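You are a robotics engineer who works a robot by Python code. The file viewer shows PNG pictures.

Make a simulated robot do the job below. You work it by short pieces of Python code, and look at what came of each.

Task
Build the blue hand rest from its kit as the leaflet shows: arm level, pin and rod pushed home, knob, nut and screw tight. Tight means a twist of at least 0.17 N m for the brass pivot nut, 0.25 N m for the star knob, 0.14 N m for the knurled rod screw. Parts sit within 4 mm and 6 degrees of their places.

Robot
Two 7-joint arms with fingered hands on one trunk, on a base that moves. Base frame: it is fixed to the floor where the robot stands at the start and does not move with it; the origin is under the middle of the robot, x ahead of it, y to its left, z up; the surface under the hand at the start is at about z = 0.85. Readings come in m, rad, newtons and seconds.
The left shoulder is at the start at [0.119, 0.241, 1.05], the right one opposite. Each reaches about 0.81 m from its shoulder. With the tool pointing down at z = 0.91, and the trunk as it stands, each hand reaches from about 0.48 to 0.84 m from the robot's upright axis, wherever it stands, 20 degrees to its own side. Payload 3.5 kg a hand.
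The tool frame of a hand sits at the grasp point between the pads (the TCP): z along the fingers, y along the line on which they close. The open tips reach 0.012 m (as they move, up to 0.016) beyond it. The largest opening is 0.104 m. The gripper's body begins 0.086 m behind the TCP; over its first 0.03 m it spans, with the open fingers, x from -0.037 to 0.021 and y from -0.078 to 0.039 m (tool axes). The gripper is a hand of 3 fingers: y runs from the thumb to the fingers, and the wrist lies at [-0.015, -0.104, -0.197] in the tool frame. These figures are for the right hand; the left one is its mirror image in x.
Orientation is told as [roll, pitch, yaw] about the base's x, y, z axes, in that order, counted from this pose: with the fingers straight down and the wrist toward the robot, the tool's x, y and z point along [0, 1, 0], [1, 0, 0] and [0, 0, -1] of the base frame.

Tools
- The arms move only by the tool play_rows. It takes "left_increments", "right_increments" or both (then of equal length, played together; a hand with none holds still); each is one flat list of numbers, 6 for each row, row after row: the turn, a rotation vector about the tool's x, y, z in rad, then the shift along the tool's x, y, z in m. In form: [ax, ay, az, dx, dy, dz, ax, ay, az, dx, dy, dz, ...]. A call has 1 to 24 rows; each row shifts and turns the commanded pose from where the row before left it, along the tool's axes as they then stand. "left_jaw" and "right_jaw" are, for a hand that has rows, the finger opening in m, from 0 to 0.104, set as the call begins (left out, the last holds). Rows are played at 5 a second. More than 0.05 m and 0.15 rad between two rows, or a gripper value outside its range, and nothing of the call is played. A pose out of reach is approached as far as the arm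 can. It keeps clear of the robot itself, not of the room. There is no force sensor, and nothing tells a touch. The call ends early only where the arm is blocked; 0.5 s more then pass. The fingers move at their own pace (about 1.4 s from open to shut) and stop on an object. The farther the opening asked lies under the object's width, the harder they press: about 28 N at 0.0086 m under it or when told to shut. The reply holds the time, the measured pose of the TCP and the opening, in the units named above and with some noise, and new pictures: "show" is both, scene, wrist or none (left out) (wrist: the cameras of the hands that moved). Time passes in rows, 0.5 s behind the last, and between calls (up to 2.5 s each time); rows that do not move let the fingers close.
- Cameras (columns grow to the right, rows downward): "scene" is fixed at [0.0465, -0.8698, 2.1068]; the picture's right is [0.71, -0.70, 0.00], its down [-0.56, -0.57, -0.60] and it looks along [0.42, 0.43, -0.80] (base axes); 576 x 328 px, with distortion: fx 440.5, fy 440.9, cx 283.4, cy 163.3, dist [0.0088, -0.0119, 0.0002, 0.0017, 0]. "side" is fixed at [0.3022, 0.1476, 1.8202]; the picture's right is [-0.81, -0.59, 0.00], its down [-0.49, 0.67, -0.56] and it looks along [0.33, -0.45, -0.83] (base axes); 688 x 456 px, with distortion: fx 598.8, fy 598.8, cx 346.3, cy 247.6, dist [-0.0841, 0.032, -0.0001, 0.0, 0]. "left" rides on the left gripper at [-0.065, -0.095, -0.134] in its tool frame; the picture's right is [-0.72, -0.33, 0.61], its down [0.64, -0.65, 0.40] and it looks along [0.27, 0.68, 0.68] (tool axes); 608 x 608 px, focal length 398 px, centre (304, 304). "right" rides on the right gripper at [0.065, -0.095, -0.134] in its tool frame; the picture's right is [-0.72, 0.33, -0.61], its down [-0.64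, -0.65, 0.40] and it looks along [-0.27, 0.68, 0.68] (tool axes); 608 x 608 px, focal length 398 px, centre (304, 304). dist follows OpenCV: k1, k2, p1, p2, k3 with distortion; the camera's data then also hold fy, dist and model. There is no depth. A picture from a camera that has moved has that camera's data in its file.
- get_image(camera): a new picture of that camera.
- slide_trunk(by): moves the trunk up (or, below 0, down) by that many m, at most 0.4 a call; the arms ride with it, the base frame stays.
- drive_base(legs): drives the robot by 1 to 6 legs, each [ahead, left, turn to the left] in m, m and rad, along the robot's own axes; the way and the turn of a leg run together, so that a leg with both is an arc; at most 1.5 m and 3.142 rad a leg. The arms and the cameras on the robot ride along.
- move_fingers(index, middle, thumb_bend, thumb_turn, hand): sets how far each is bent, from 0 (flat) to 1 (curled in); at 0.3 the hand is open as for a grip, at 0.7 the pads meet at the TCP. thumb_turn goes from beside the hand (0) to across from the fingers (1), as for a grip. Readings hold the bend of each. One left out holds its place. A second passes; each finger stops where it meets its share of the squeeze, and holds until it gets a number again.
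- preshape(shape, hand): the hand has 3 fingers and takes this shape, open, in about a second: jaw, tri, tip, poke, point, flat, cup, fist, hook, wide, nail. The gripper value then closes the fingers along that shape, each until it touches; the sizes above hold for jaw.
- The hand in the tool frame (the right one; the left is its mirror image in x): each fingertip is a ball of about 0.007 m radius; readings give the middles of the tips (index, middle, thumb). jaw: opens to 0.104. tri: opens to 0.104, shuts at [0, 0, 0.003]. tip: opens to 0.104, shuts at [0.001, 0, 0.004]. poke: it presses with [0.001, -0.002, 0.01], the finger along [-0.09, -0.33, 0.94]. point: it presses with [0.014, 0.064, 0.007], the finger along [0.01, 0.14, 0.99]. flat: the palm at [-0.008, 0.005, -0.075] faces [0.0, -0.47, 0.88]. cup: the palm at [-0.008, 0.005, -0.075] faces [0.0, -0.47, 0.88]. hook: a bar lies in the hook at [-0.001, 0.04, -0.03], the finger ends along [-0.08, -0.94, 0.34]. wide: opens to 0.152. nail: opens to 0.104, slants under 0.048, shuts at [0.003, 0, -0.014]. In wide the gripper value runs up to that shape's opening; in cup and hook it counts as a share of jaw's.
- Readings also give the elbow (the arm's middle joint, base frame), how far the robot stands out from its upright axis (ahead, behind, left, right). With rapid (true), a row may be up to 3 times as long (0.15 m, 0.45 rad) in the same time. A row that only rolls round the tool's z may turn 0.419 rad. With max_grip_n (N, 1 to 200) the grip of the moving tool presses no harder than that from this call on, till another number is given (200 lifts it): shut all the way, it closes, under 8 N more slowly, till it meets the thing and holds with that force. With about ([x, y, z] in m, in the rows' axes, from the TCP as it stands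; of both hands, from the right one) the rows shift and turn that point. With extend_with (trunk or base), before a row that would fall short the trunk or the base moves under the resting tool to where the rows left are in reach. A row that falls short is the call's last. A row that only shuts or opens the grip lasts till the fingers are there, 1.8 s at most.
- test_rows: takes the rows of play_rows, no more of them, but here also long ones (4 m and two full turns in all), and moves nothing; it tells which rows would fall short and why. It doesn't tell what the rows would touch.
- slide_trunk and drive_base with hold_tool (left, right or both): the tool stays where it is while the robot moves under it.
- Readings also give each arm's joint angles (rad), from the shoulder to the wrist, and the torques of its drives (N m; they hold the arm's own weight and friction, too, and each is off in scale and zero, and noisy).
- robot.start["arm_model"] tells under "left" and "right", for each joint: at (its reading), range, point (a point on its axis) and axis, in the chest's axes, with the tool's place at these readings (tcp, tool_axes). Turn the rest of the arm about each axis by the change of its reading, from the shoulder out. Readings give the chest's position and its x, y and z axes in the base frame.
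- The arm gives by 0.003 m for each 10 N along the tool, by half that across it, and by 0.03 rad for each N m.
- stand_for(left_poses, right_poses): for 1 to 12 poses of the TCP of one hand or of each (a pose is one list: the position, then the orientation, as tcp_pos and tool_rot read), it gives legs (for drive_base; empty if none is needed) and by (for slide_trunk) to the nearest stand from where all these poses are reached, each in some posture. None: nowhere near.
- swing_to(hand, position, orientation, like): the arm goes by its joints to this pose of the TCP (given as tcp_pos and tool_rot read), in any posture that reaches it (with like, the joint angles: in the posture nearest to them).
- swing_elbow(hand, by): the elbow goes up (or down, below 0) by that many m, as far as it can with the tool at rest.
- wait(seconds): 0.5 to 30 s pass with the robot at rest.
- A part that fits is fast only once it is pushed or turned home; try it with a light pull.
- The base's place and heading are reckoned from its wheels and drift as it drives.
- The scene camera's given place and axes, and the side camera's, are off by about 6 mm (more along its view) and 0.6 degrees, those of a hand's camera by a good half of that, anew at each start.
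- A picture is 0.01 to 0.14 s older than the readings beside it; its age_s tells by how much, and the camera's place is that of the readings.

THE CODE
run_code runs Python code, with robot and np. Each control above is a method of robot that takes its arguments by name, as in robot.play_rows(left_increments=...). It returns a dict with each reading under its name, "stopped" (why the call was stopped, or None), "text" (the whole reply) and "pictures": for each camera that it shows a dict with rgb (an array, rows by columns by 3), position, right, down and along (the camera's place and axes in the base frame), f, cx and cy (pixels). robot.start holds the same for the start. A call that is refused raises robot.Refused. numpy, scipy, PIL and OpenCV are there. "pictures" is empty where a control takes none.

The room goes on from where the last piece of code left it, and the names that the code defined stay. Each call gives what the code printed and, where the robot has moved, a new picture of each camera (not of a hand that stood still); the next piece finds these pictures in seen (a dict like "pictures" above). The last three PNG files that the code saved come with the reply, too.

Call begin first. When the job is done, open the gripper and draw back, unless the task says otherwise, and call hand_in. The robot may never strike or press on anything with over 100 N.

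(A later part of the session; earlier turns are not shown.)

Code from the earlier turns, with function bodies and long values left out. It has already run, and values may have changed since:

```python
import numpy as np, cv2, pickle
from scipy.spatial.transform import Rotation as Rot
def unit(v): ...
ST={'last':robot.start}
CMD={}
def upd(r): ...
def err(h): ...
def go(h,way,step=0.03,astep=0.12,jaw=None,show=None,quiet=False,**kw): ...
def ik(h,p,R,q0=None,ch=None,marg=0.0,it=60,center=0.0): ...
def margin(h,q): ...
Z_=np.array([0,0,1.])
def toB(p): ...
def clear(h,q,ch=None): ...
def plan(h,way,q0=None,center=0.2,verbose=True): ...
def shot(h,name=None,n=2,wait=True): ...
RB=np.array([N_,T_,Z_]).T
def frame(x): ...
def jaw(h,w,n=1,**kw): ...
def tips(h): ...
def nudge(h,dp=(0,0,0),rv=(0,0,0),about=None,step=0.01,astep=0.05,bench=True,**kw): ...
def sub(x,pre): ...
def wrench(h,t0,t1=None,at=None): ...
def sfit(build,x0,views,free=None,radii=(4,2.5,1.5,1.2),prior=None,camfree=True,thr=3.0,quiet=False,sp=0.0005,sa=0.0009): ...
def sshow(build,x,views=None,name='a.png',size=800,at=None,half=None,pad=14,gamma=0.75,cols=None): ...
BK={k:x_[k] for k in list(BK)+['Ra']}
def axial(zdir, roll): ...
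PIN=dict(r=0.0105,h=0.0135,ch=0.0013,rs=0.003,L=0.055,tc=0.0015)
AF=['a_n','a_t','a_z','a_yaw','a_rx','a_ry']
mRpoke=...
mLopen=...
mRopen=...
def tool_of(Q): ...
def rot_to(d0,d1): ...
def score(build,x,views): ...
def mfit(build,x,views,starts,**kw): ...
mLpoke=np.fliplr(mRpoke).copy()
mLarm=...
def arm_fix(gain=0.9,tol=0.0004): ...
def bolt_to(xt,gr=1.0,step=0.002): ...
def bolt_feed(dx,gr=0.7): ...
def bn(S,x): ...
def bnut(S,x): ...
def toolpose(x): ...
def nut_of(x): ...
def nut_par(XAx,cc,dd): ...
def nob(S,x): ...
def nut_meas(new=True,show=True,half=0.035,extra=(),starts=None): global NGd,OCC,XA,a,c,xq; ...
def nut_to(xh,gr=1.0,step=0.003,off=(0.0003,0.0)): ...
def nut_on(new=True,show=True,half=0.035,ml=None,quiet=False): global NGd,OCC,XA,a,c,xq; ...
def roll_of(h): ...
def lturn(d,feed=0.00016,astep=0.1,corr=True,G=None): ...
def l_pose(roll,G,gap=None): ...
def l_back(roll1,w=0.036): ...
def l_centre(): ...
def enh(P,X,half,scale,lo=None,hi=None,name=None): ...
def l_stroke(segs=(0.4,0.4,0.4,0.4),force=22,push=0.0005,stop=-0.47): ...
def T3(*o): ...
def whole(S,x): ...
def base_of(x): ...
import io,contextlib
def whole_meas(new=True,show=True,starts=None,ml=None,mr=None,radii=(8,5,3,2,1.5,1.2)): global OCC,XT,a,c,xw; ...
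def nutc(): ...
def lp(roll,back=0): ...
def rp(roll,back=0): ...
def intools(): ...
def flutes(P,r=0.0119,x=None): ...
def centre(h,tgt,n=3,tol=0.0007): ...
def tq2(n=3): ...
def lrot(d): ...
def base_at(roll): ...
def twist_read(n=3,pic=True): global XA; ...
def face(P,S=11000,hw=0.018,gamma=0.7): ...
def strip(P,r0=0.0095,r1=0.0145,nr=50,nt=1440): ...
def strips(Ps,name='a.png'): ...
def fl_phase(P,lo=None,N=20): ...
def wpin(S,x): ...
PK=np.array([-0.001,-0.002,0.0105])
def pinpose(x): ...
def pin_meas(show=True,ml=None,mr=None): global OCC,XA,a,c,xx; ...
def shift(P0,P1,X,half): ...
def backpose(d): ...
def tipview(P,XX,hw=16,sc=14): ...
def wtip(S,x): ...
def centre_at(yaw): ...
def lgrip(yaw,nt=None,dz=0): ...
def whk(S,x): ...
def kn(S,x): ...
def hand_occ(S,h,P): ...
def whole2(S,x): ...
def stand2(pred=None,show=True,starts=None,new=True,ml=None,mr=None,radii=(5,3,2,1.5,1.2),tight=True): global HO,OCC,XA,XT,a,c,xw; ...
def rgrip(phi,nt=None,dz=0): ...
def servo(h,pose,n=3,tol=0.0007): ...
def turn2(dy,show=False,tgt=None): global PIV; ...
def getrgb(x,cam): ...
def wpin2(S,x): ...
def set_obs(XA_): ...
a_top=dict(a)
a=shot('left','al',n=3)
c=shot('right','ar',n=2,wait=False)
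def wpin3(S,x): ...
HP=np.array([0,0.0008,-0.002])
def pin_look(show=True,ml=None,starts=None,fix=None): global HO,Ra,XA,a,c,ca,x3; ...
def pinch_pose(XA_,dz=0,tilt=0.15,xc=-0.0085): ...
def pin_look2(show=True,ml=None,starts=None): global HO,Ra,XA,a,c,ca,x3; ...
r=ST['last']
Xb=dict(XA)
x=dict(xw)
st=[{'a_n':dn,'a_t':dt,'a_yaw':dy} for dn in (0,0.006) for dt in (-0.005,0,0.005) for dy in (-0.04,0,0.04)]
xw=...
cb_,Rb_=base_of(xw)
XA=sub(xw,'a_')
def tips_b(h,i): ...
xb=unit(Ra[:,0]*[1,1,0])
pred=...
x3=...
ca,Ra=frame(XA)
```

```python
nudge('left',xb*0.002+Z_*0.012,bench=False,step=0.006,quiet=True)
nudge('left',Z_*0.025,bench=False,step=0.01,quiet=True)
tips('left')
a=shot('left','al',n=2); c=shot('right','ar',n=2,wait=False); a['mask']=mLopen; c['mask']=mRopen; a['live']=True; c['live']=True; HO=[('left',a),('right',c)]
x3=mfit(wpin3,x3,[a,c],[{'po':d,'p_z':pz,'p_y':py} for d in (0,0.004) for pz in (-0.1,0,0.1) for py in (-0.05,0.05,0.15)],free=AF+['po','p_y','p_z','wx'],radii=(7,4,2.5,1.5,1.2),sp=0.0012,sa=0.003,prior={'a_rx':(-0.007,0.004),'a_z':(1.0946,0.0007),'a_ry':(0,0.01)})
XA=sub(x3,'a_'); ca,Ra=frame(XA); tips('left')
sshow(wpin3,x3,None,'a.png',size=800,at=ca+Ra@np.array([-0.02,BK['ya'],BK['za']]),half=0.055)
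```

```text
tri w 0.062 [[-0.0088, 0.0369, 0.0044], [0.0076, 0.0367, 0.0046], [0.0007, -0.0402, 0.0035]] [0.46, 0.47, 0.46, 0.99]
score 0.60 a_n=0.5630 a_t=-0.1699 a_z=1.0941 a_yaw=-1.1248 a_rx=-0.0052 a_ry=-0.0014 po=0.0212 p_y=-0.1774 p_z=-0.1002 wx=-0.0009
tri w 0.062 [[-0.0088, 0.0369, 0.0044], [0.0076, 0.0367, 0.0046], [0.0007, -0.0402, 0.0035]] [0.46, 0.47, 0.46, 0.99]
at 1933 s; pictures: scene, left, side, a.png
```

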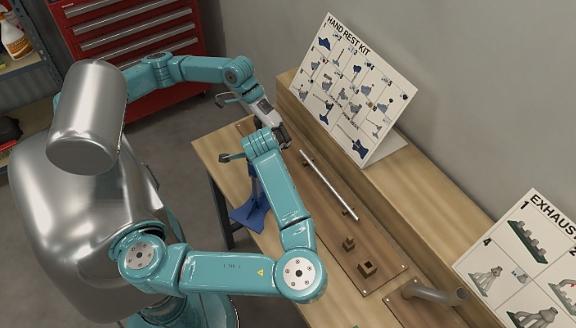

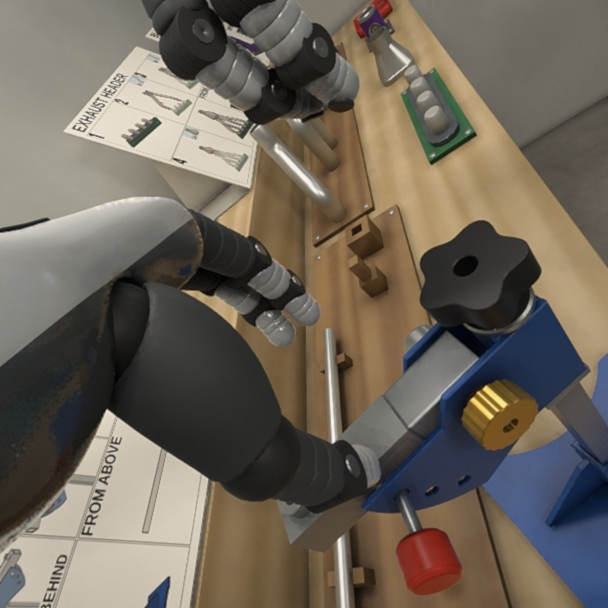

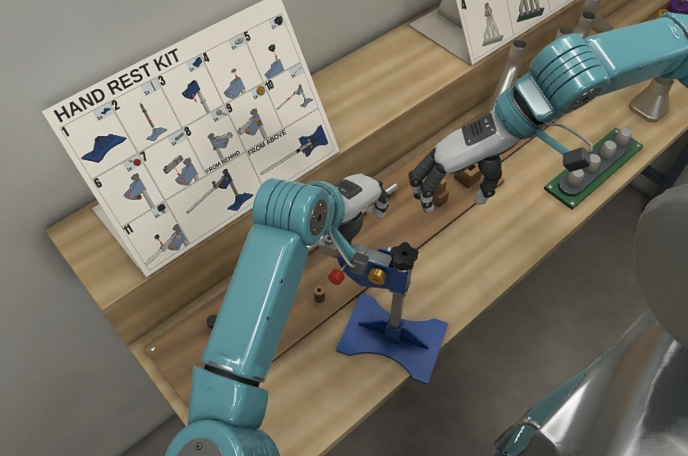

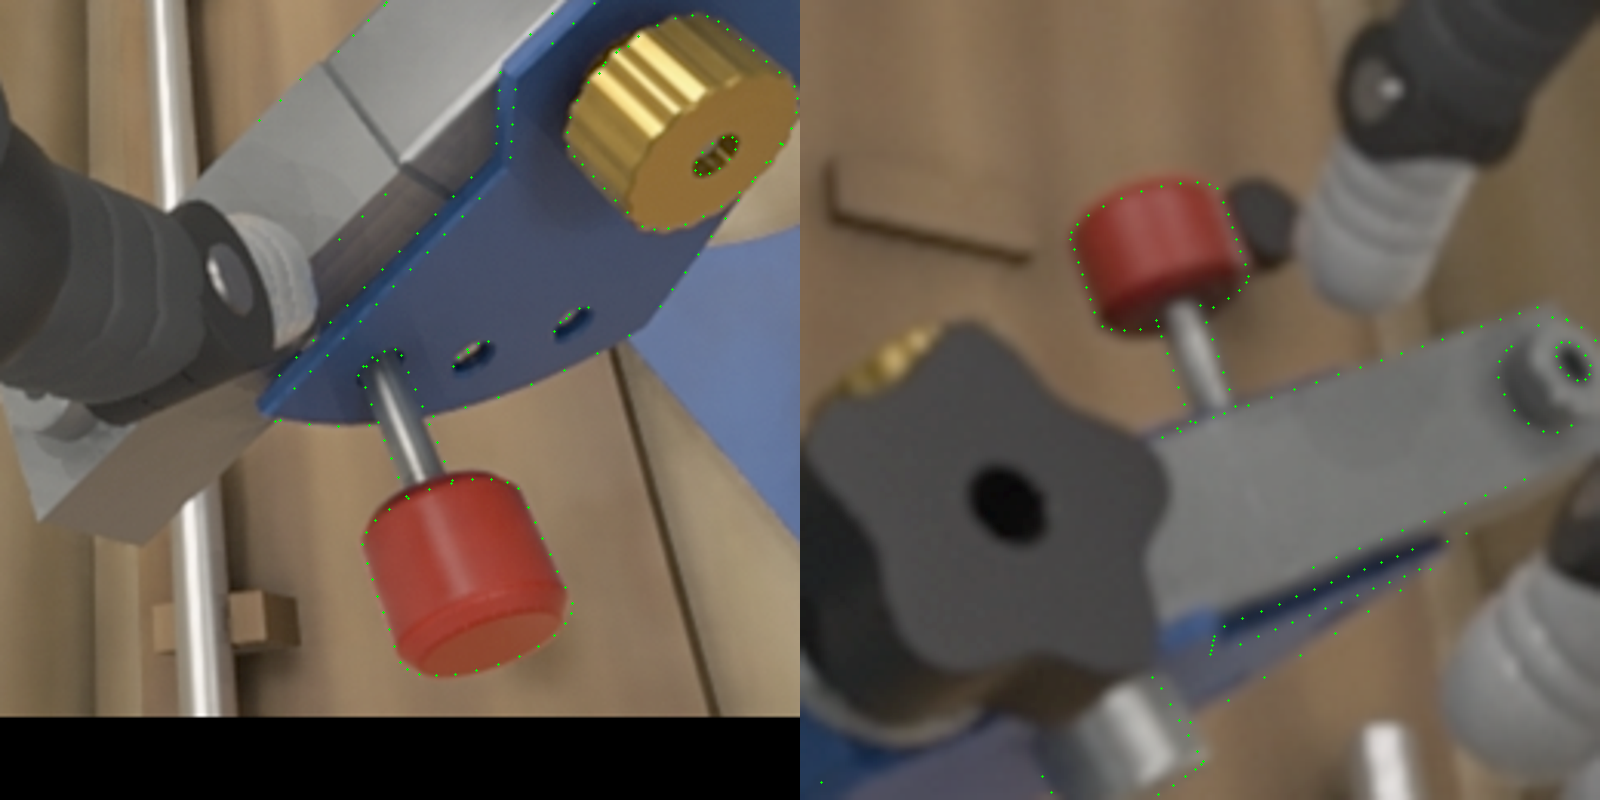

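```python
set_obs(XA); ca,Ra=frame(XA)
def head_face(x):
    ca,Ra=frame(sub(x,'a_')); d=Ra@unit(np.array([1,x['p_y'],x['p_z']]))
    return ca+Ra@np.array([-BK['w'],BK['ya'],BK['za']-0.0004])-d*(PIN['h']+x['po']),d
hf,dp_=head_face(x3); gp=hf+dp_*0.006-Ra[:,0]*0.006
Rax=axial(Ra[:,0],0.3); pL,RL_=CMD['left']
mid=Rot.from_rotvec(0.5*Rot.from_matrix(Rax@RL_.T).as_rotvec()).as_matrix()@RL_
wayL=[(pL+Z_*0.02,RL_),(gp-Ra[:,0]*0.05+Z_*0.07,mid),(gp-Ra[:,0]*0.045-Rax@HP,Rax),(gp-Ra[:,0]*0.018-Rax@HP,Rax)]
plan('left',wayL)
go('left',wayL[:3],step=0.015,astep=0.12,jaw=0.04)
go('left',wayL[3:],step=0.008)
def pin_look(show=True,ml=None,starts=None,sig=0.15):
    global a,c,x3,XA,HO,ca,Ra
    a=shot('left','al',n=2); c=shot('right','ar',n=2,wait=False); a['mask']=mLopen if ml is None else ml; c['mask']=mRopen
    a['live']=True; HO=[('left',a),('right',c)]; c['live']=True
    with contextlib.redirect_stdout(io.StringIO()):
        x3=mfit(wpin3,x3,[a,c],starts or [{},{'po':-0.002},{'p_z':0.05}],free=AF+['po','p_y','p_z','wx'],radii=(4,2.5,1.5,1.2),sp=0.0012,sa=0.003,prior={'a_rx':(-0.007,0.004),'a_z':(1.0946,0.0007),'a_ry':(0,0.01),'wx':(-0.003,0.005),'p_y':(0,sig),'p_z':(0,sig)})
    XA=sub(x3,'a_'); ca,Ra=frame(XA)
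    p,R=tool_of(sfit.views[0]); hp=Ra.T@(p+R@HP-ca)-np.array([-BK['w']-PIN['h'],BK['ya'],BK['za']-0.0004])
    hf,d=head_face(x3); rel_=Ra.T@(p+R@HP-(hf+d*0.006-Ra[:,0]*0.006))
    print('t %.0f sc %.2f'%(ST['last']['clock'],score(wpin3,x3,sfit.views)),{k:round(float(v),4) for k,v in x3.items() if k[0] in 'ap' or k=='wx'},'hand vs home',(hp*1000).round(1),'vs head',(rel_*1000).round(1),'w',ST['last']['left_width'])
    if show: sshow(wpin3,x3,None,'a.png',size=700,at=ca+Ra@np.array([-0.01,0.07,BK['za']]),half=0.06)
    return hp,rel_
hp,rl_=pin_look()
```

```text
plan [ 0.637 -0.158  1.139] clear 0.078 palm-post margin 0.83 err 0.0000 [ 1.35  0.5  -1.1   1.68  1.51 -1.15 -0.21]
 plan [ 0.6   -0.043  1.137] clear 0.081 palm-brk margin 0.44 err 0.0000 [ 0.56  0.99 -0.53  2.07  1.63 -0.63  0.41]
 plan [ 0.603 -0.05   1.067] clear 0.101 palm-brk margin 0.28 err 0.0000 [-0.15  0.3  -0.14  2.23  0.61 -0.59  1.51]
 plan [ 0.614 -0.074  1.068] clear 0.074 palm-brk margin 0.32 err 0.0000 [-0.09  0.23 -0.19  2.2   0.52 -0.61  1.53]
left t 1937.9 p [ 0.5769 -0.1743  1.0667] rpy [-1.573  0.299  0.235] w 0.0389 err mm [-1.7  1.6 -0.8] mrad [-0. -2.  3.] q [-0.14, 0.394, -0.19, 2.232, 0.525, -0.532, 1.653]
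left t 1939.1 p [ 0.5855 -0.2008  1.0681] rpy [-1.57   0.298  0.233] w 0.0389 err mm [0.7 1.3 0.6] mrad [ 3. -2. -0.] q [-0.082, 0.309, -0.236, 2.197, 0.461, -0.572, 1.642]
t 1940 sc 0.57 {'a_n': 0.5643, 'a_t': -0.1708, 'a_z': 1.0942, 'a_yaw': -1.1307, 'a_rx': -0.0084, 'a_ry': -0.001, 'po': 0.0212, 'p_y': -0.1884, 'p_z': -0.0741, 'wx': -0.0068} hand vs home [-43.    4.6   3.5] vs head [-22.4  -0.7   1.4] w 0.0389
at 1940 s; pictures: scene, left, side, a.png
```

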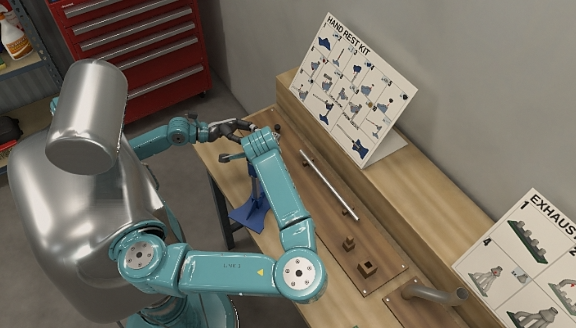

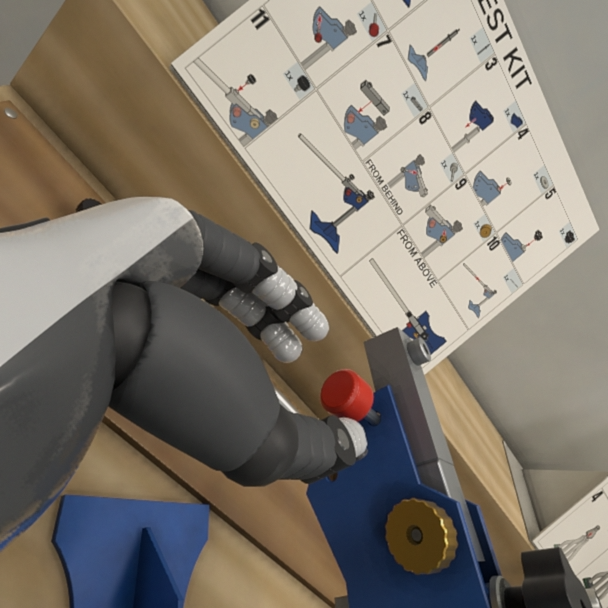

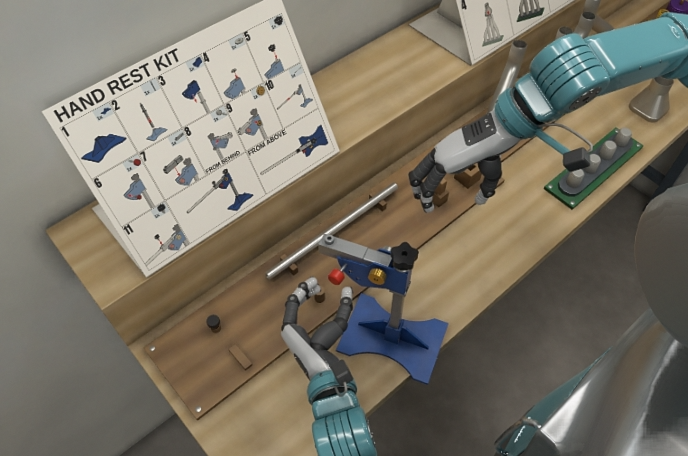

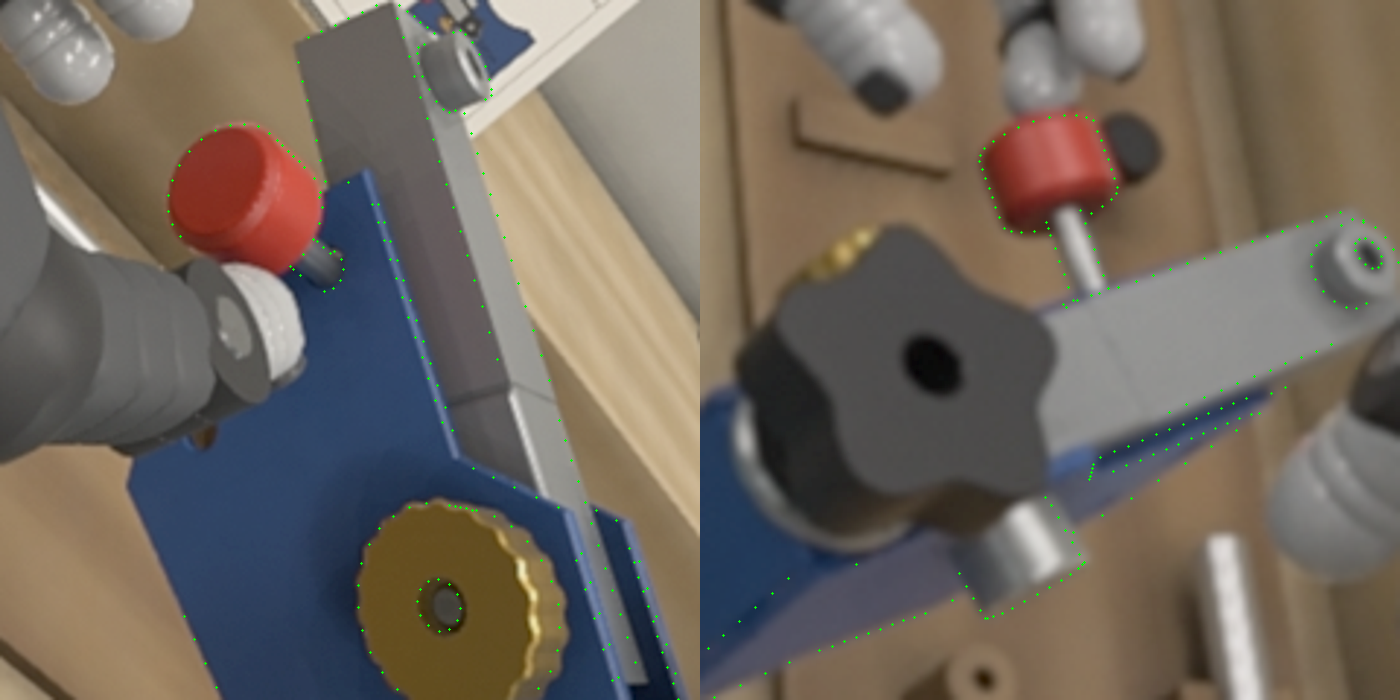

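```python
nudge('left',Ra@(np.array([-0.0005,-0.0015,-0.0005])-rl_),bench=False,step=0.004,quiet=True)
hp,rl_=pin_look(show=False)
nudge('left',Ra@(np.array([0,-0.0015,-0.0005])-rl_)*0.8,bench=False,step=0.002,quiet=True)
r=jaw('left',0.0135,n=3,max_grip_n=8); tips('left')
hp,rl_=pin_look(ml=mLarm,starts=[{},{'p_y':0.05},{'p_z':0.05,'p_y':0.03}],show=False)
for i in range(4):
    Lh=0.027
    d=np.array([0,x3['p_y']*Lh,(x3['p_z']+0.005)*Lh])*0.85
    if np.abs(d).max()<0.0005: break
    d=d*min(1,0.003/np.linalg.norm(d))
    nudge('left',Ra@(d+[0.0005 if x3['po']>0.0195 else 0,0,0]),bench=False,step=0.001,quiet=True)
    x3['p_y']-=0.7*d[1]/Lh; x3['p_z']-=0.7*d[2]/Lh
    hp,rl_=pin_look(ml=mLarm,starts=[{},{'p_z':0.03},{'p_y':0.03},{'p_z':-0.03,'p_y':-0.03}],show=False); tips('left')
    T=np.array(ST['last']['left_fingertips'])
    if x3['po']>0.024 or abs(T[2,0])>0.004 or np.abs(rl_[1:]).max()>0.0055 or score(wpin3,x3,sfit.views)<0.45: print('abort'); break
sshow(wpin3,x3,None,'a.png',size=700,at=ca+Ra@np.array([-0.01,0.07,BK['za']]),half=0.06)
```

```text
t 1942 sc 0.56 {'a_n': 0.5646, 'a_t': -0.1705, 'a_z': 1.0942, 'a_yaw': -1.1324, 'a_rx': -0.0109, 'a_ry': 0.0003, 'po': 0.0214, 'p_y': -0.1745, 'p_z': -0.0827, 'wx': -0.0042} hand vs home [-22.1   3.    0.9] vs head [-1.2 -2.  -1.4] w 0.0389
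tri w 0.0192 [[-0.0089, 0.0163, 0.0042], [0.0092, 0.0158, 0.0034], [0.0003, -0.0148, 0.0021]] [0.63, 0.64, 0.63, 1.0]
t 1944 sc 0.57 {'a_n': 0.5653, 'a_t': -0.1702, 'a_z': 1.0941, 'a_yaw': -1.1314, 'a_rx': -0.0132, 'a_ry': -0.0007, 'po': 0.0211, 'p_y': -0.2021, 'p_z': -0.077, 'wx': -0.0041} hand vs home [-21.    3.    2.5] vs head [-0.6 -2.6  0.3] w 0.0176
t 1945 sc 0.66 {'a_n': 0.5653, 'a_t': -0.1706, 'a_z': 1.0944, 'a_yaw': -1.1259, 'a_rx': -0.0119, 'a_ry': 0.0015, 'po': 0.0203, 'p_y': -0.1849, 'p_z': -0.0352, 'wx': -0.0009} hand vs home [-20.6   2.    1.4] vs head [-0.8 -3.1  0.4] w 0.0178
tri w 0.0178 [[-0.0083, 0.0158, 0.0046], [0.0079, 0.016, 0.0032], [0.0, -0.0142, 0.0029]] [0.63, 0.64, 0.64, 1.0]
t 1947 sc 0.69 {'a_n': 0.5641, 'a_t': -0.1719, 'a_z': 1.0946, 'a_yaw': -1.1231, 'a_rx': -0.008, 'a_ry': 0.0002, 'po': 0.02, 'p_y': -0.1468, 'p_z': 0.0075, 'wx': 0.001} hand vs home [-20.6  -0.2   1.1] vs head [-0.9 -4.2  1.3] w 0.0169
tri w 0.0169 [[-0.0083, 0.0158, 0.0046], [0.0079, 0.016, 0.0032], [0.0, -0.0142, 0.0029]] [0.63, 0.64, 0.64, 1.0]
t 1949 sc 0.66 {'a_n': 0.5632, 'a_t': -0.1725, 'a_z': 1.0947, 'a_yaw': -1.1218, 'a_rx': -0.0051, 'a_ry': 0.0012, 'po': 0.0199, 'p_y': -0.0456, 'p_z': 0.0008, 'wx': 0.0034} hand vs home [-20.2  -1.8   0.5] vs head [-0.3 -3.1  0.5] w 0.0168
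tri w 0.0168 [[-0.0083, 0.0158, 0.0046], [0.0079, 0.016, 0.0032], [0.0005, -0.0148, 0.0024]] [0.63, 0.64, 0.65, 1.0]
t 1950 sc 0.67 {'a_n': 0.563, 'a_t': -0.1729, 'a_z': 1.0949, 'a_yaw': -1.119, 'a_rx': -0.0047, 'a_ry': 0.0018, 'po': 0.0195, 'p_y': -0.0371, 'p_z': 0.0179, 'wx': 0.0064} hand vs home [-20.1  -2.3   0.3] vs head [-0.6 -3.3  0.8] w 0.0168
tri w 0.0168 [[-0.0083, 0.0158, 0.0046], [0.0079, 0.016, 0.0032], [0.0005, -0.0148, 0.0024]] [0.63, 0.64, 0.65, 1.0]
at 1950 s; pictures: scene, left, side, a.png
```

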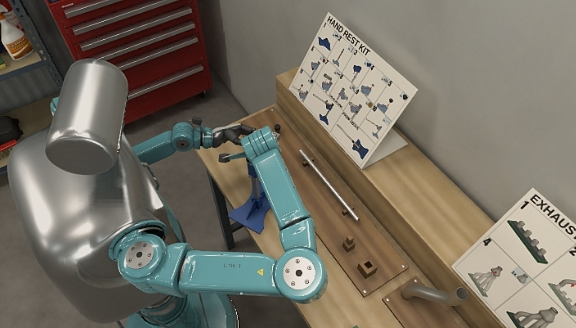

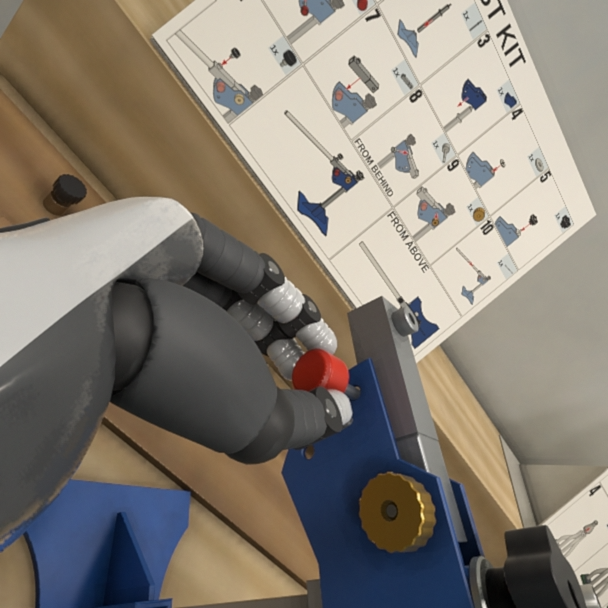

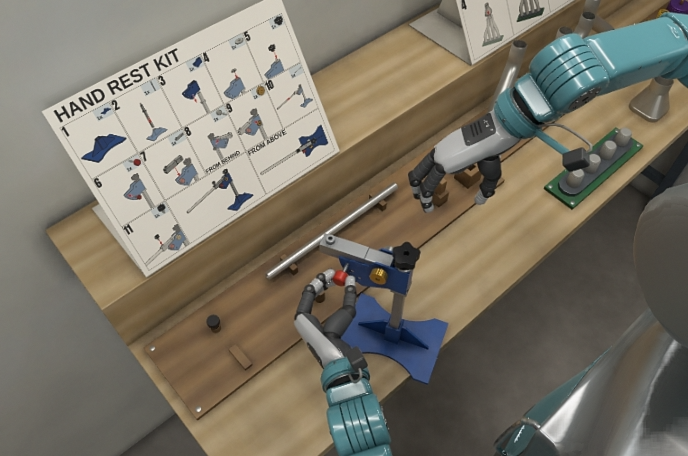

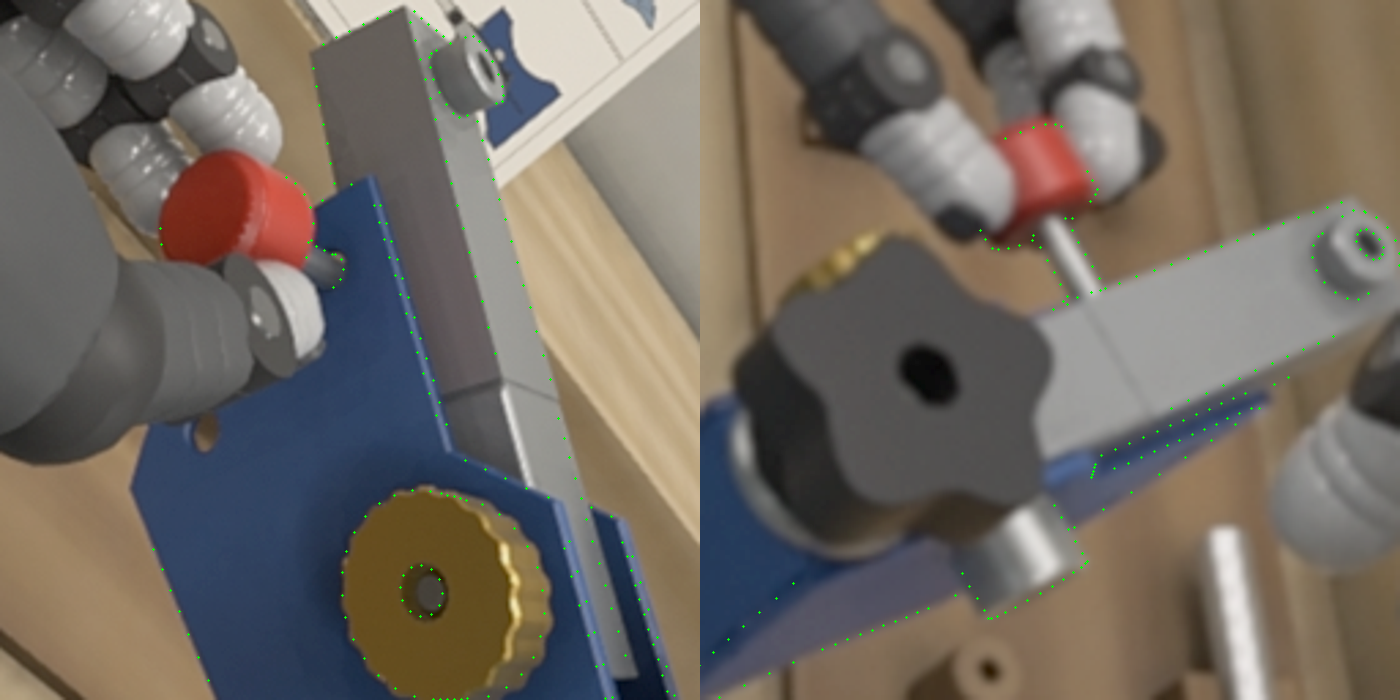

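```python
Y0=XA['yaw']
for i in range(7):
    Lh=0.007+x3['po']
    d=np.array([0.0025,(x3['p_y']-0.01)*Lh*0.7,(x3['p_z']+0.01)*Lh*0.7]) if x3['po']>0.0145 else np.array([0.003,0,0])
    po0=x3['po']
    nudge('left',Ra@d,bench=False,step=0.001,quiet=True)
    x3['po']-=0.001
    hp,rl_=pin_look(ml=mLarm,starts=[{},{'po':-0.002},{'po':0.001,'p_y':0.03}],show=False,sig=0.08 if x3['po']>0.013 else 0.01)
    T=np.array(ST['last']['left_fingertips'])
    if XA['yaw']-Y0<-0.05 or XA['ry']>0.015 or abs(T[2,0])>0.004 or np.abs(rl_[1:]).max()>0.0055 or score(wpin3,x3,sfit.views)<0.45: print('abort'); break
    if x3['po']<0.006: break
sshow(wpin3,x3,None,'a.png',size=700,at=ca+Ra@np.array([-0.01,0.07,BK['za']]),half=0.06)
```

```text
t 1951 sc 0.65 {'a_n': 0.5627, 'a_t': -0.1734, 'a_z': 1.0943, 'a_yaw': -1.1296, 'a_rx': -0.0015, 'a_ry': 0.003, 'po': 0.0193, 'p_y': 0.0214, 'p_z': -0.0045, 'wx': 0.0075} hand vs home [-18.6  -2.8   0.3] vs head [ 0.7 -2.3  0.2] w 0.0168
t 1953 sc 0.65 {'a_n': 0.5625, 'a_t': -0.1734, 'a_z': 1.0943, 'a_yaw': -1.1344, 'a_rx': -0.0008, 'a_ry': 0.0028, 'po': 0.0182, 'p_y': 0.03, 'p_z': -0.0082, 'wx': 0.0061} hand vs home [-17.1  -3.1   0.4] vs head [ 1.1 -2.3  0.2] w 0.0166
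t 1954 sc 0.65 {'a_n': 0.5627, 'a_t': -0.1732, 'a_z': 1.0944, 'a_yaw': -1.1397, 'a_rx': -0.0037, 'a_ry': 0.0016, 'po': 0.0158, 'p_y': 0.0295, 'p_z': -0.0258, 'wx': 0.0065} hand vs home [-15.1  -3.3   1. ] vs head [ 0.7 -2.6  0.4] w 0.0166
t 1955 sc 0.64 {'a_n': 0.5631, 'a_t': -0.1726, 'a_z': 1.0941, 'a_yaw': -1.1431, 'a_rx': -0.0034, 'a_ry': 0.0007, 'po': 0.0144, 'p_y': 0.053, 'p_z': -0.0815, 'wx': 0.0038} hand vs home [-12.3  -3.2   1. ] vs head [ 2.  -2.1 -0.8] w 0.0166
t 1957 sc 0.64 {'a_n': 0.5631, 'a_t': -0.172, 'a_z': 1.0942, 'a_yaw': -1.145, 'a_rx': -0.004, 'a_ry': 0.0023, 'po': 0.0125, 'p_y': 0.0566, 'p_z': -0.0787, 'wx': 0.0045} hand vs home [-10.8  -3.6   1.1] vs head [ 1.6 -2.5 -0.5] w 0.0166
t 1958 sc 0.61 {'a_n': 0.5633, 'a_t': -0.1724, 'a_z': 1.0943, 'a_yaw': -1.1502, 'a_rx': -0.0058, 'a_ry': 0.0014, 'po': 0.0081, 'p_y': -0.0021, 'p_z': -0.0101, 'wx': 0.0039} hand vs home [-7.7 -3.5  1.2] vs head [ 0.4 -3.5  1. ] w 0.0166
t 1959 sc 0.61 {'a_n': 0.5632, 'a_t': -0.173, 'a_z': 1.0942, 'a_yaw': -1.1509, 'a_rx': -0.0055, 'a_ry': 0.0016, 'po': 0.0046, 'p_y': 0.0005, 'p_z': -0.001, 'wx': 0.0053} hand vs home [-4.2 -3.7  1.3] vs head [ 0.4 -3.7  1.3] w 0.0166
at 1959 s; pictures: scene, left, side, a.png
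```

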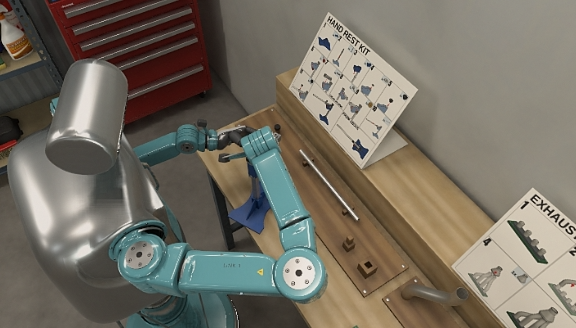

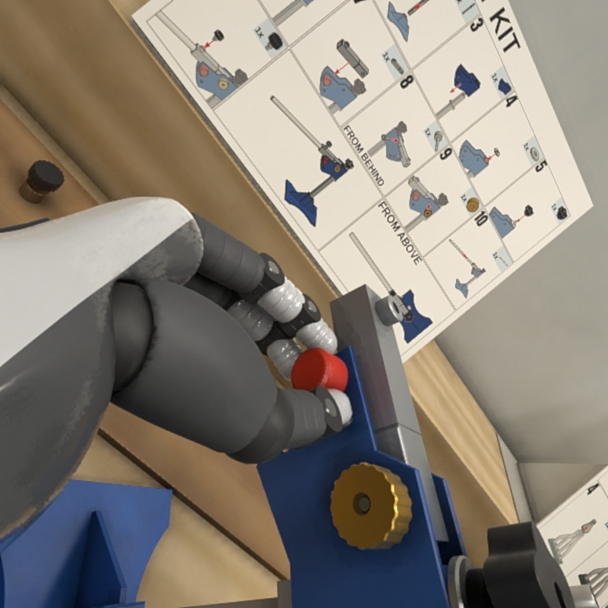

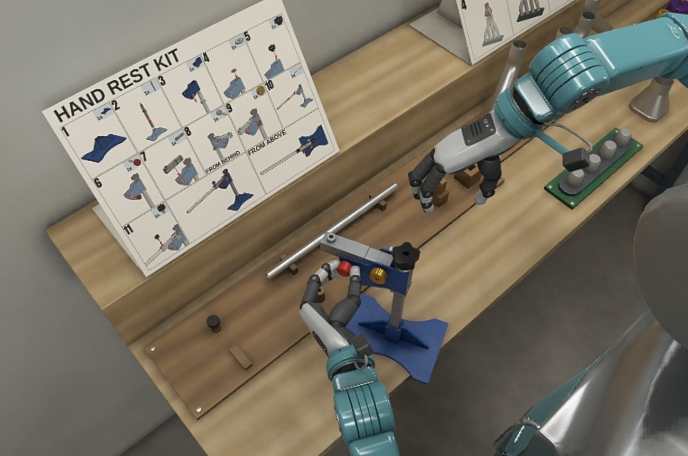

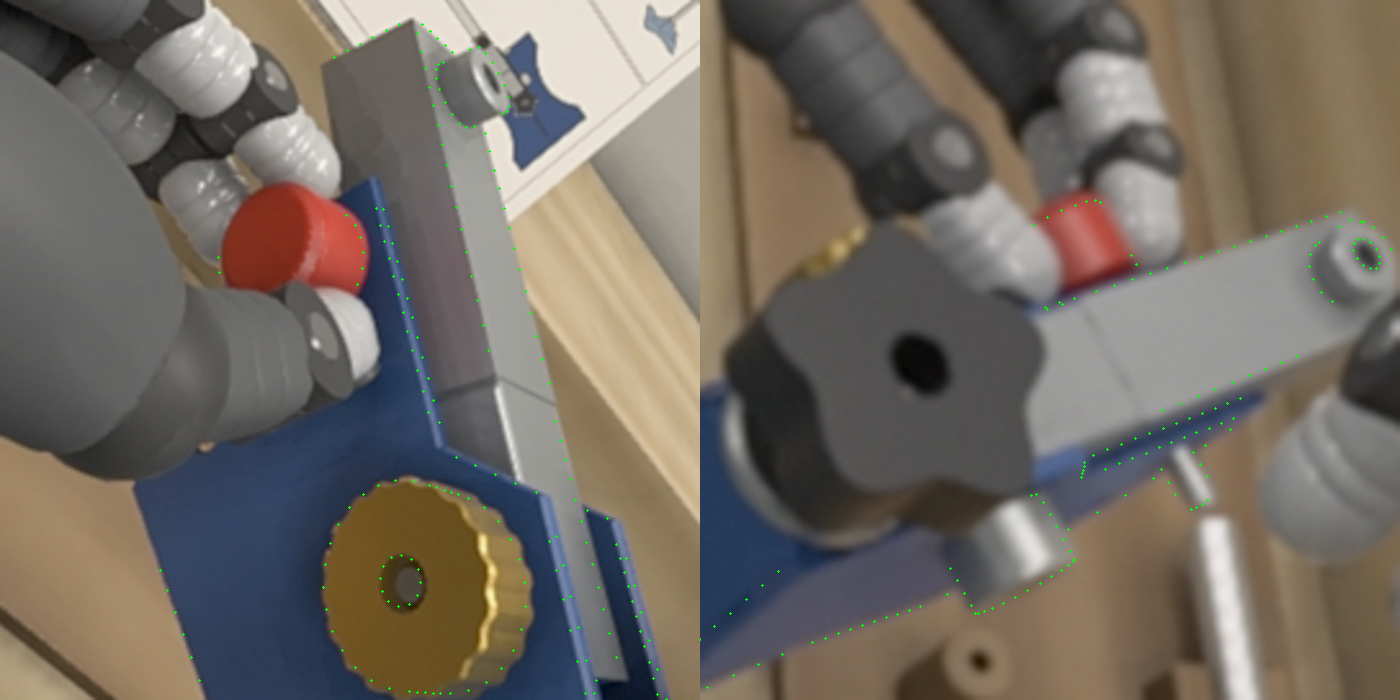

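```python
nudge('left',Ra@np.array([0,0.001,0]),bench=False,step=0.001,quiet=True)
jaw('left',0.036,n=5,max_grip_n=20); tips('left')
nudge('left',Ra@np.array([-0.045,0.001,0.0]),bench=False,step=0.008,quiet=True)
hp,rl_=pin_look(show=False,sig=0.005)
set_obs(XA)
PKR=np.array([0.001,-0.002,0.0105]); FD={'right':unit(np.array([-0.09,-0.33,0.94])),'left':unit(np.array([0.09,-0.33,0.94]))}
def poke_pose(h,pt,d,roll,lean=1.0):
    R=axial(d,roll); R=Rot.from_rotvec(lean*rot_to(R@FD[h],unit(d))).as_matrix()@R
    return pt-R@(PKR if h=='right' else PK),R
ptR=ca+Ra@np.array([BK['w'],0.066,-0.030]); ptL=ca+Ra@np.array([-BK['w']-PIN['h']-x3['po'],BK['ya'],BK['za']])
for roll in (0,0.3,0.6,0.9,1.2):
    for lean in (0,0.6):
        p,R=poke_pose('right',ptR,-Ra[:,0],roll,lean); q,e=ik('right',p,R,center=0.2)
        p2,R2=poke_pose('left',ptL,Ra[:,0],roll,lean); q2,e2=ik('left',p2,R2,center=0.2)
        print(roll,lean,'R',round(e,4),round(margin('right',q),2),clear('right',q),q.round(2),'| L',round(e2,4),round(margin('left',q2),2),clear('left',q2)[0].round(3))
```

```text
tri w 0.0363 [[-0.0084, 0.0259, 0.0036], [0.0082, 0.0252, 0.0047], [-0.0004, -0.0279, 0.0022]] [0.56, 0.56, 0.55, 1.0]
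t 1964 sc 0.64 {'a_n': 0.564, 'a_t': -0.1722, 'a_z': 1.0942, 'a_yaw': -1.13, 'a_rx': -0.0056, 'a_ry': 0.0019, 'po': 0.0037, 'p_y': -0.0014, 'p_z': -0.0039, 'wx': -0.001} hand vs home [-45.   -2.8   1.6] vs head [-41.3  -2.8   1.6] w 0.0344
0 0 R 0.0 0.71 (np.float64(0.034591017120385786), 'palm-brk') [ 0.59  0.31 -0.55  1.31  2.03 -0.96  0.08] | L 0.0 0.45 0.052
0 0.6 R 0.0 0.74 (np.float64(0.025199171169580765), 'palm-brk') [ 0.43  0.34 -0.52  1.51  1.98 -0.7   0.15] | L 0.0 0.43 0.042
0.3 0 R 0.0 0.84 (np.float64(0.034190059071565304), 'palm-brk') [ 0.7   0.44 -0.75  1.4   1.99 -0.86  0.5 ] | L 0.0 0.36 0.051
0.3 0.6 R 0.0 0.87 (np.float64(0.024153353033470527), 'palm-brk') [ 0.66  0.58 -0.88  1.64  1.87 -0.49  0.71] | L 0.0 0.31 0.041
0.6 0 R 0.0 0.91 (np.float64(0.03496011140441818), 'palm-brk') [ 0.85  0.52 -0.93  1.43  1.95 -0.87  0.88] | L 0.0 0.31 0.052
0.6 0.6 R 0.0 0.82 (np.float64(0.025966415600005503), 'palm-brk') [ 0.94  0.68 -1.17  1.69  1.74 -0.51  1.25] | L 0.0 0.23 0.043
0.9 0 R 0.0 0.92 (np.float64(0.036613577191801444), 'palm-brk') [ 0.98  0.53 -1.05  1.4   1.94 -0.99  1.2 ] | L 0.0 0.31 0.054
0.9 0.6 R 0.0 0.86 (np.float64(0.02988947323432642), 'palm-brk') [ 1.09  0.66 -1.25  1.65  1.72 -0.73  1.58] | L 0.0 0.22 0.047
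1.2 0 R 0.0 0.84 (np.float64(0.038548618817067476), 'palm-brk') [ 1.09  0.48 -1.12  1.3   1.96 -1.16  1.45] | L 0.0 0.34 0.056
1.2 0.6 R 0.0 0.98 (np.float64(0.03441376065865273), 'palm-brk') [ 1.2   0.58 -1.27  1.54  1.79 -1.    1.76] | L 0.0 0.27 0.051
at 1964 s; pictures: scene, left, side
```

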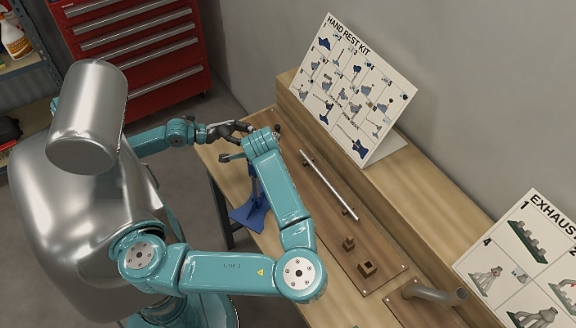

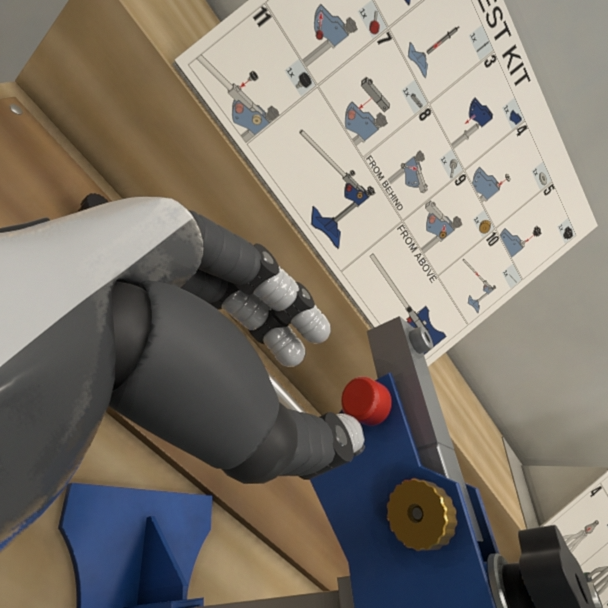

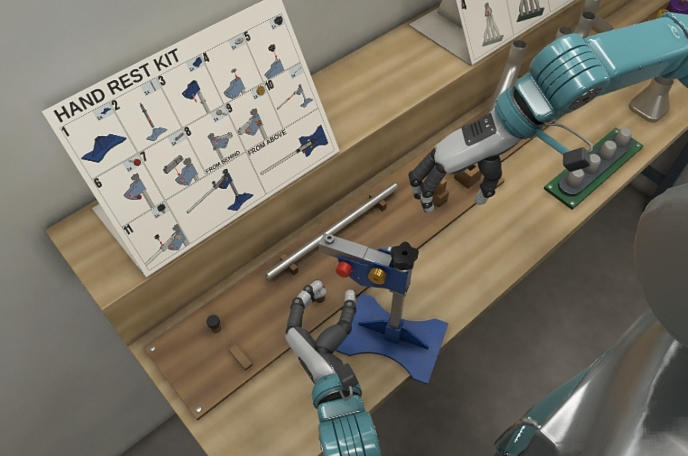

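```python
xb=Ra[:,0]
pr_,Rr_=poke_pose('right',ptR,-xb,0.5,0.5); pl_,Rl_=poke_pose('left',ptL,xb,0.3,0.4)
pR,RR_=CMD['right']
midR=Rot.from_rotvec(0.5*Rot.from_matrix(Rr_@RR_.T).as_rotvec()).as_matrix()@RR_
wayR=[(pr_+xb*0.08+Z_*0.08,midR),(pr_+xb*0.06,Rr_),(pr_+xb*0.025,Rr_)]
plan('right',wayR); plan('left',[(pl_-xb*0.02,Rl_)])
upd(robot.preshape(shape='poke',hand='left')); upd(robot.preshape(shape='poke',hand='right')); tips('left'); tips('right')
go('right',wayR[:2],step=0.015,astep=0.1); go('right',wayR[2:],step=0.008)
go('left',[(pl_-xb*0.02,Rl_)],step=0.008)
def poke_look(show=True,starts=None,free=('po',)):
    global a,c,x3,XA,HO,ca,Ra
    a=shot('left','al',n=2); c=shot('right','ar',n=2,wait=False); a['mask']=mLpoke; c['mask']=mRpoke
    HO=[]; x3['p_y']=0; x3['p_z']=0
    with contextlib.redirect_stdout(io.StringIO()):
        x3=mfit(wpin3,x3,[a,c],starts or [{},{'po':-0.0015}],free=AF+list(free),radii=(4,2.5,1.5,1.2),sp=0.0012,sa=0.003,prior={'a_rx':(-0.007,0.004),'a_z':(1.0946,0.0007),'a_ry':(0,0.01)})
    XA=sub(x3,'a_'); ca,Ra=frame(XA)
    p,R=tool_of(sfit.views[0]); fl=Ra.T@(p+R@PK-ca); p,R=tool_of(sfit.views[1]); fr=Ra.T@(p+R@PKR-ca)
    print('t %.0f sc %.2f'%(ST['last']['clock'],score(wpin3,x3,sfit.views)),{k:round(float(v),4) for k,v in x3.items() if k[0]=='a' or k=='po'},'L',(fl*1000).round(1),'R',(fr*1000).round(1))
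    if show: sshow(wpin3,x3,None,'a.png',size=700,at=ca+Ra@np.array([0,0.07,BK['za']]),half=0.06)
    return fl,fr
fl,fr=poke_look()
```

```text
plan [ 0.668 -0.239  1.142] clear 0.126 palm-post margin 0.48 err 0.0000 [ 1.25  0.64 -1.    1.51  1.72 -1.12  0.51]
 plan [ 0.659 -0.221  1.062] clear 0.087 palm-brk margin 0.89 err 0.0000 [ 0.6   0.48 -0.52  1.52  1.66 -0.96  0.9 ]
 plan [ 0.644 -0.19   1.062] clear 0.052 palm-brk margin 0.85 err 0.0000 [ 0.57  0.44 -0.55  1.6   1.56 -0.92  0.99]
 plan [ 0.613 -0.08   1.064] clear 0.065 palm-brk margin 0.29 err 0.0000 [-0.15  0.14 -0.25  2.23  0.17 -0.6   1.73]
poke w 0.0001 [[-0.002, 0.0006, 0.0033], [0.0091, -0.0041, -0.0466], [-0.0064, -0.0029, -0.0414]] [0.71, 0.93, 1.0, 1.0]
poke w 0.0 [[0.0016, 0.0039, 0.0038], [-0.009, -0.0034, -0.0425], [0.0127, 0.0, -0.0368]] [0.69, 0.9, 1.0, 0.92]
right t 1971.8 p [ 0.5942 -0.354   1.0615] rpy [1.532 0.499 0.04 ] w 0.0 err mm [-3.5  1.6 -0.8] mrad [4. 3. 1.] q [0.965, 0.752, -1.201, 1.529, 2.272, -0.557, 0.667]
right t 1973.2 p [ 0.5871 -0.32    1.0626] rpy [1.528 0.499 0.039] w 0.0 err mm [-2.7  1.5  0.2] mrad [0. 3. 1.] q [0.995, 0.731, -1.276, 1.611, 2.19, -0.449, 0.771]
left t 1974.0 p [ 0.5822 -0.2068  1.0635] rpy [-1.565  0.298  0.369] w 0.0001 err mm [-0.1  1.3 -0.2] mrad [-1. -1. -0.] q [-0.141, 0.18, -0.269, 2.231, 0.141, -0.59, 1.794]
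t 1974 sc 0.54 {'a_n': 0.5644, 'a_t': -0.1715, 'a_z': 1.0947, 'a_yaw': -1.1258, 'a_rx': -0.0055, 'a_ry': -0.0008, 'po': 0.0036} L [-53.7  83.3 -28.4] R [ 39.7  63.4 -31.2]
at 1974 s; pictures: scene, right, left, side, a.png
```

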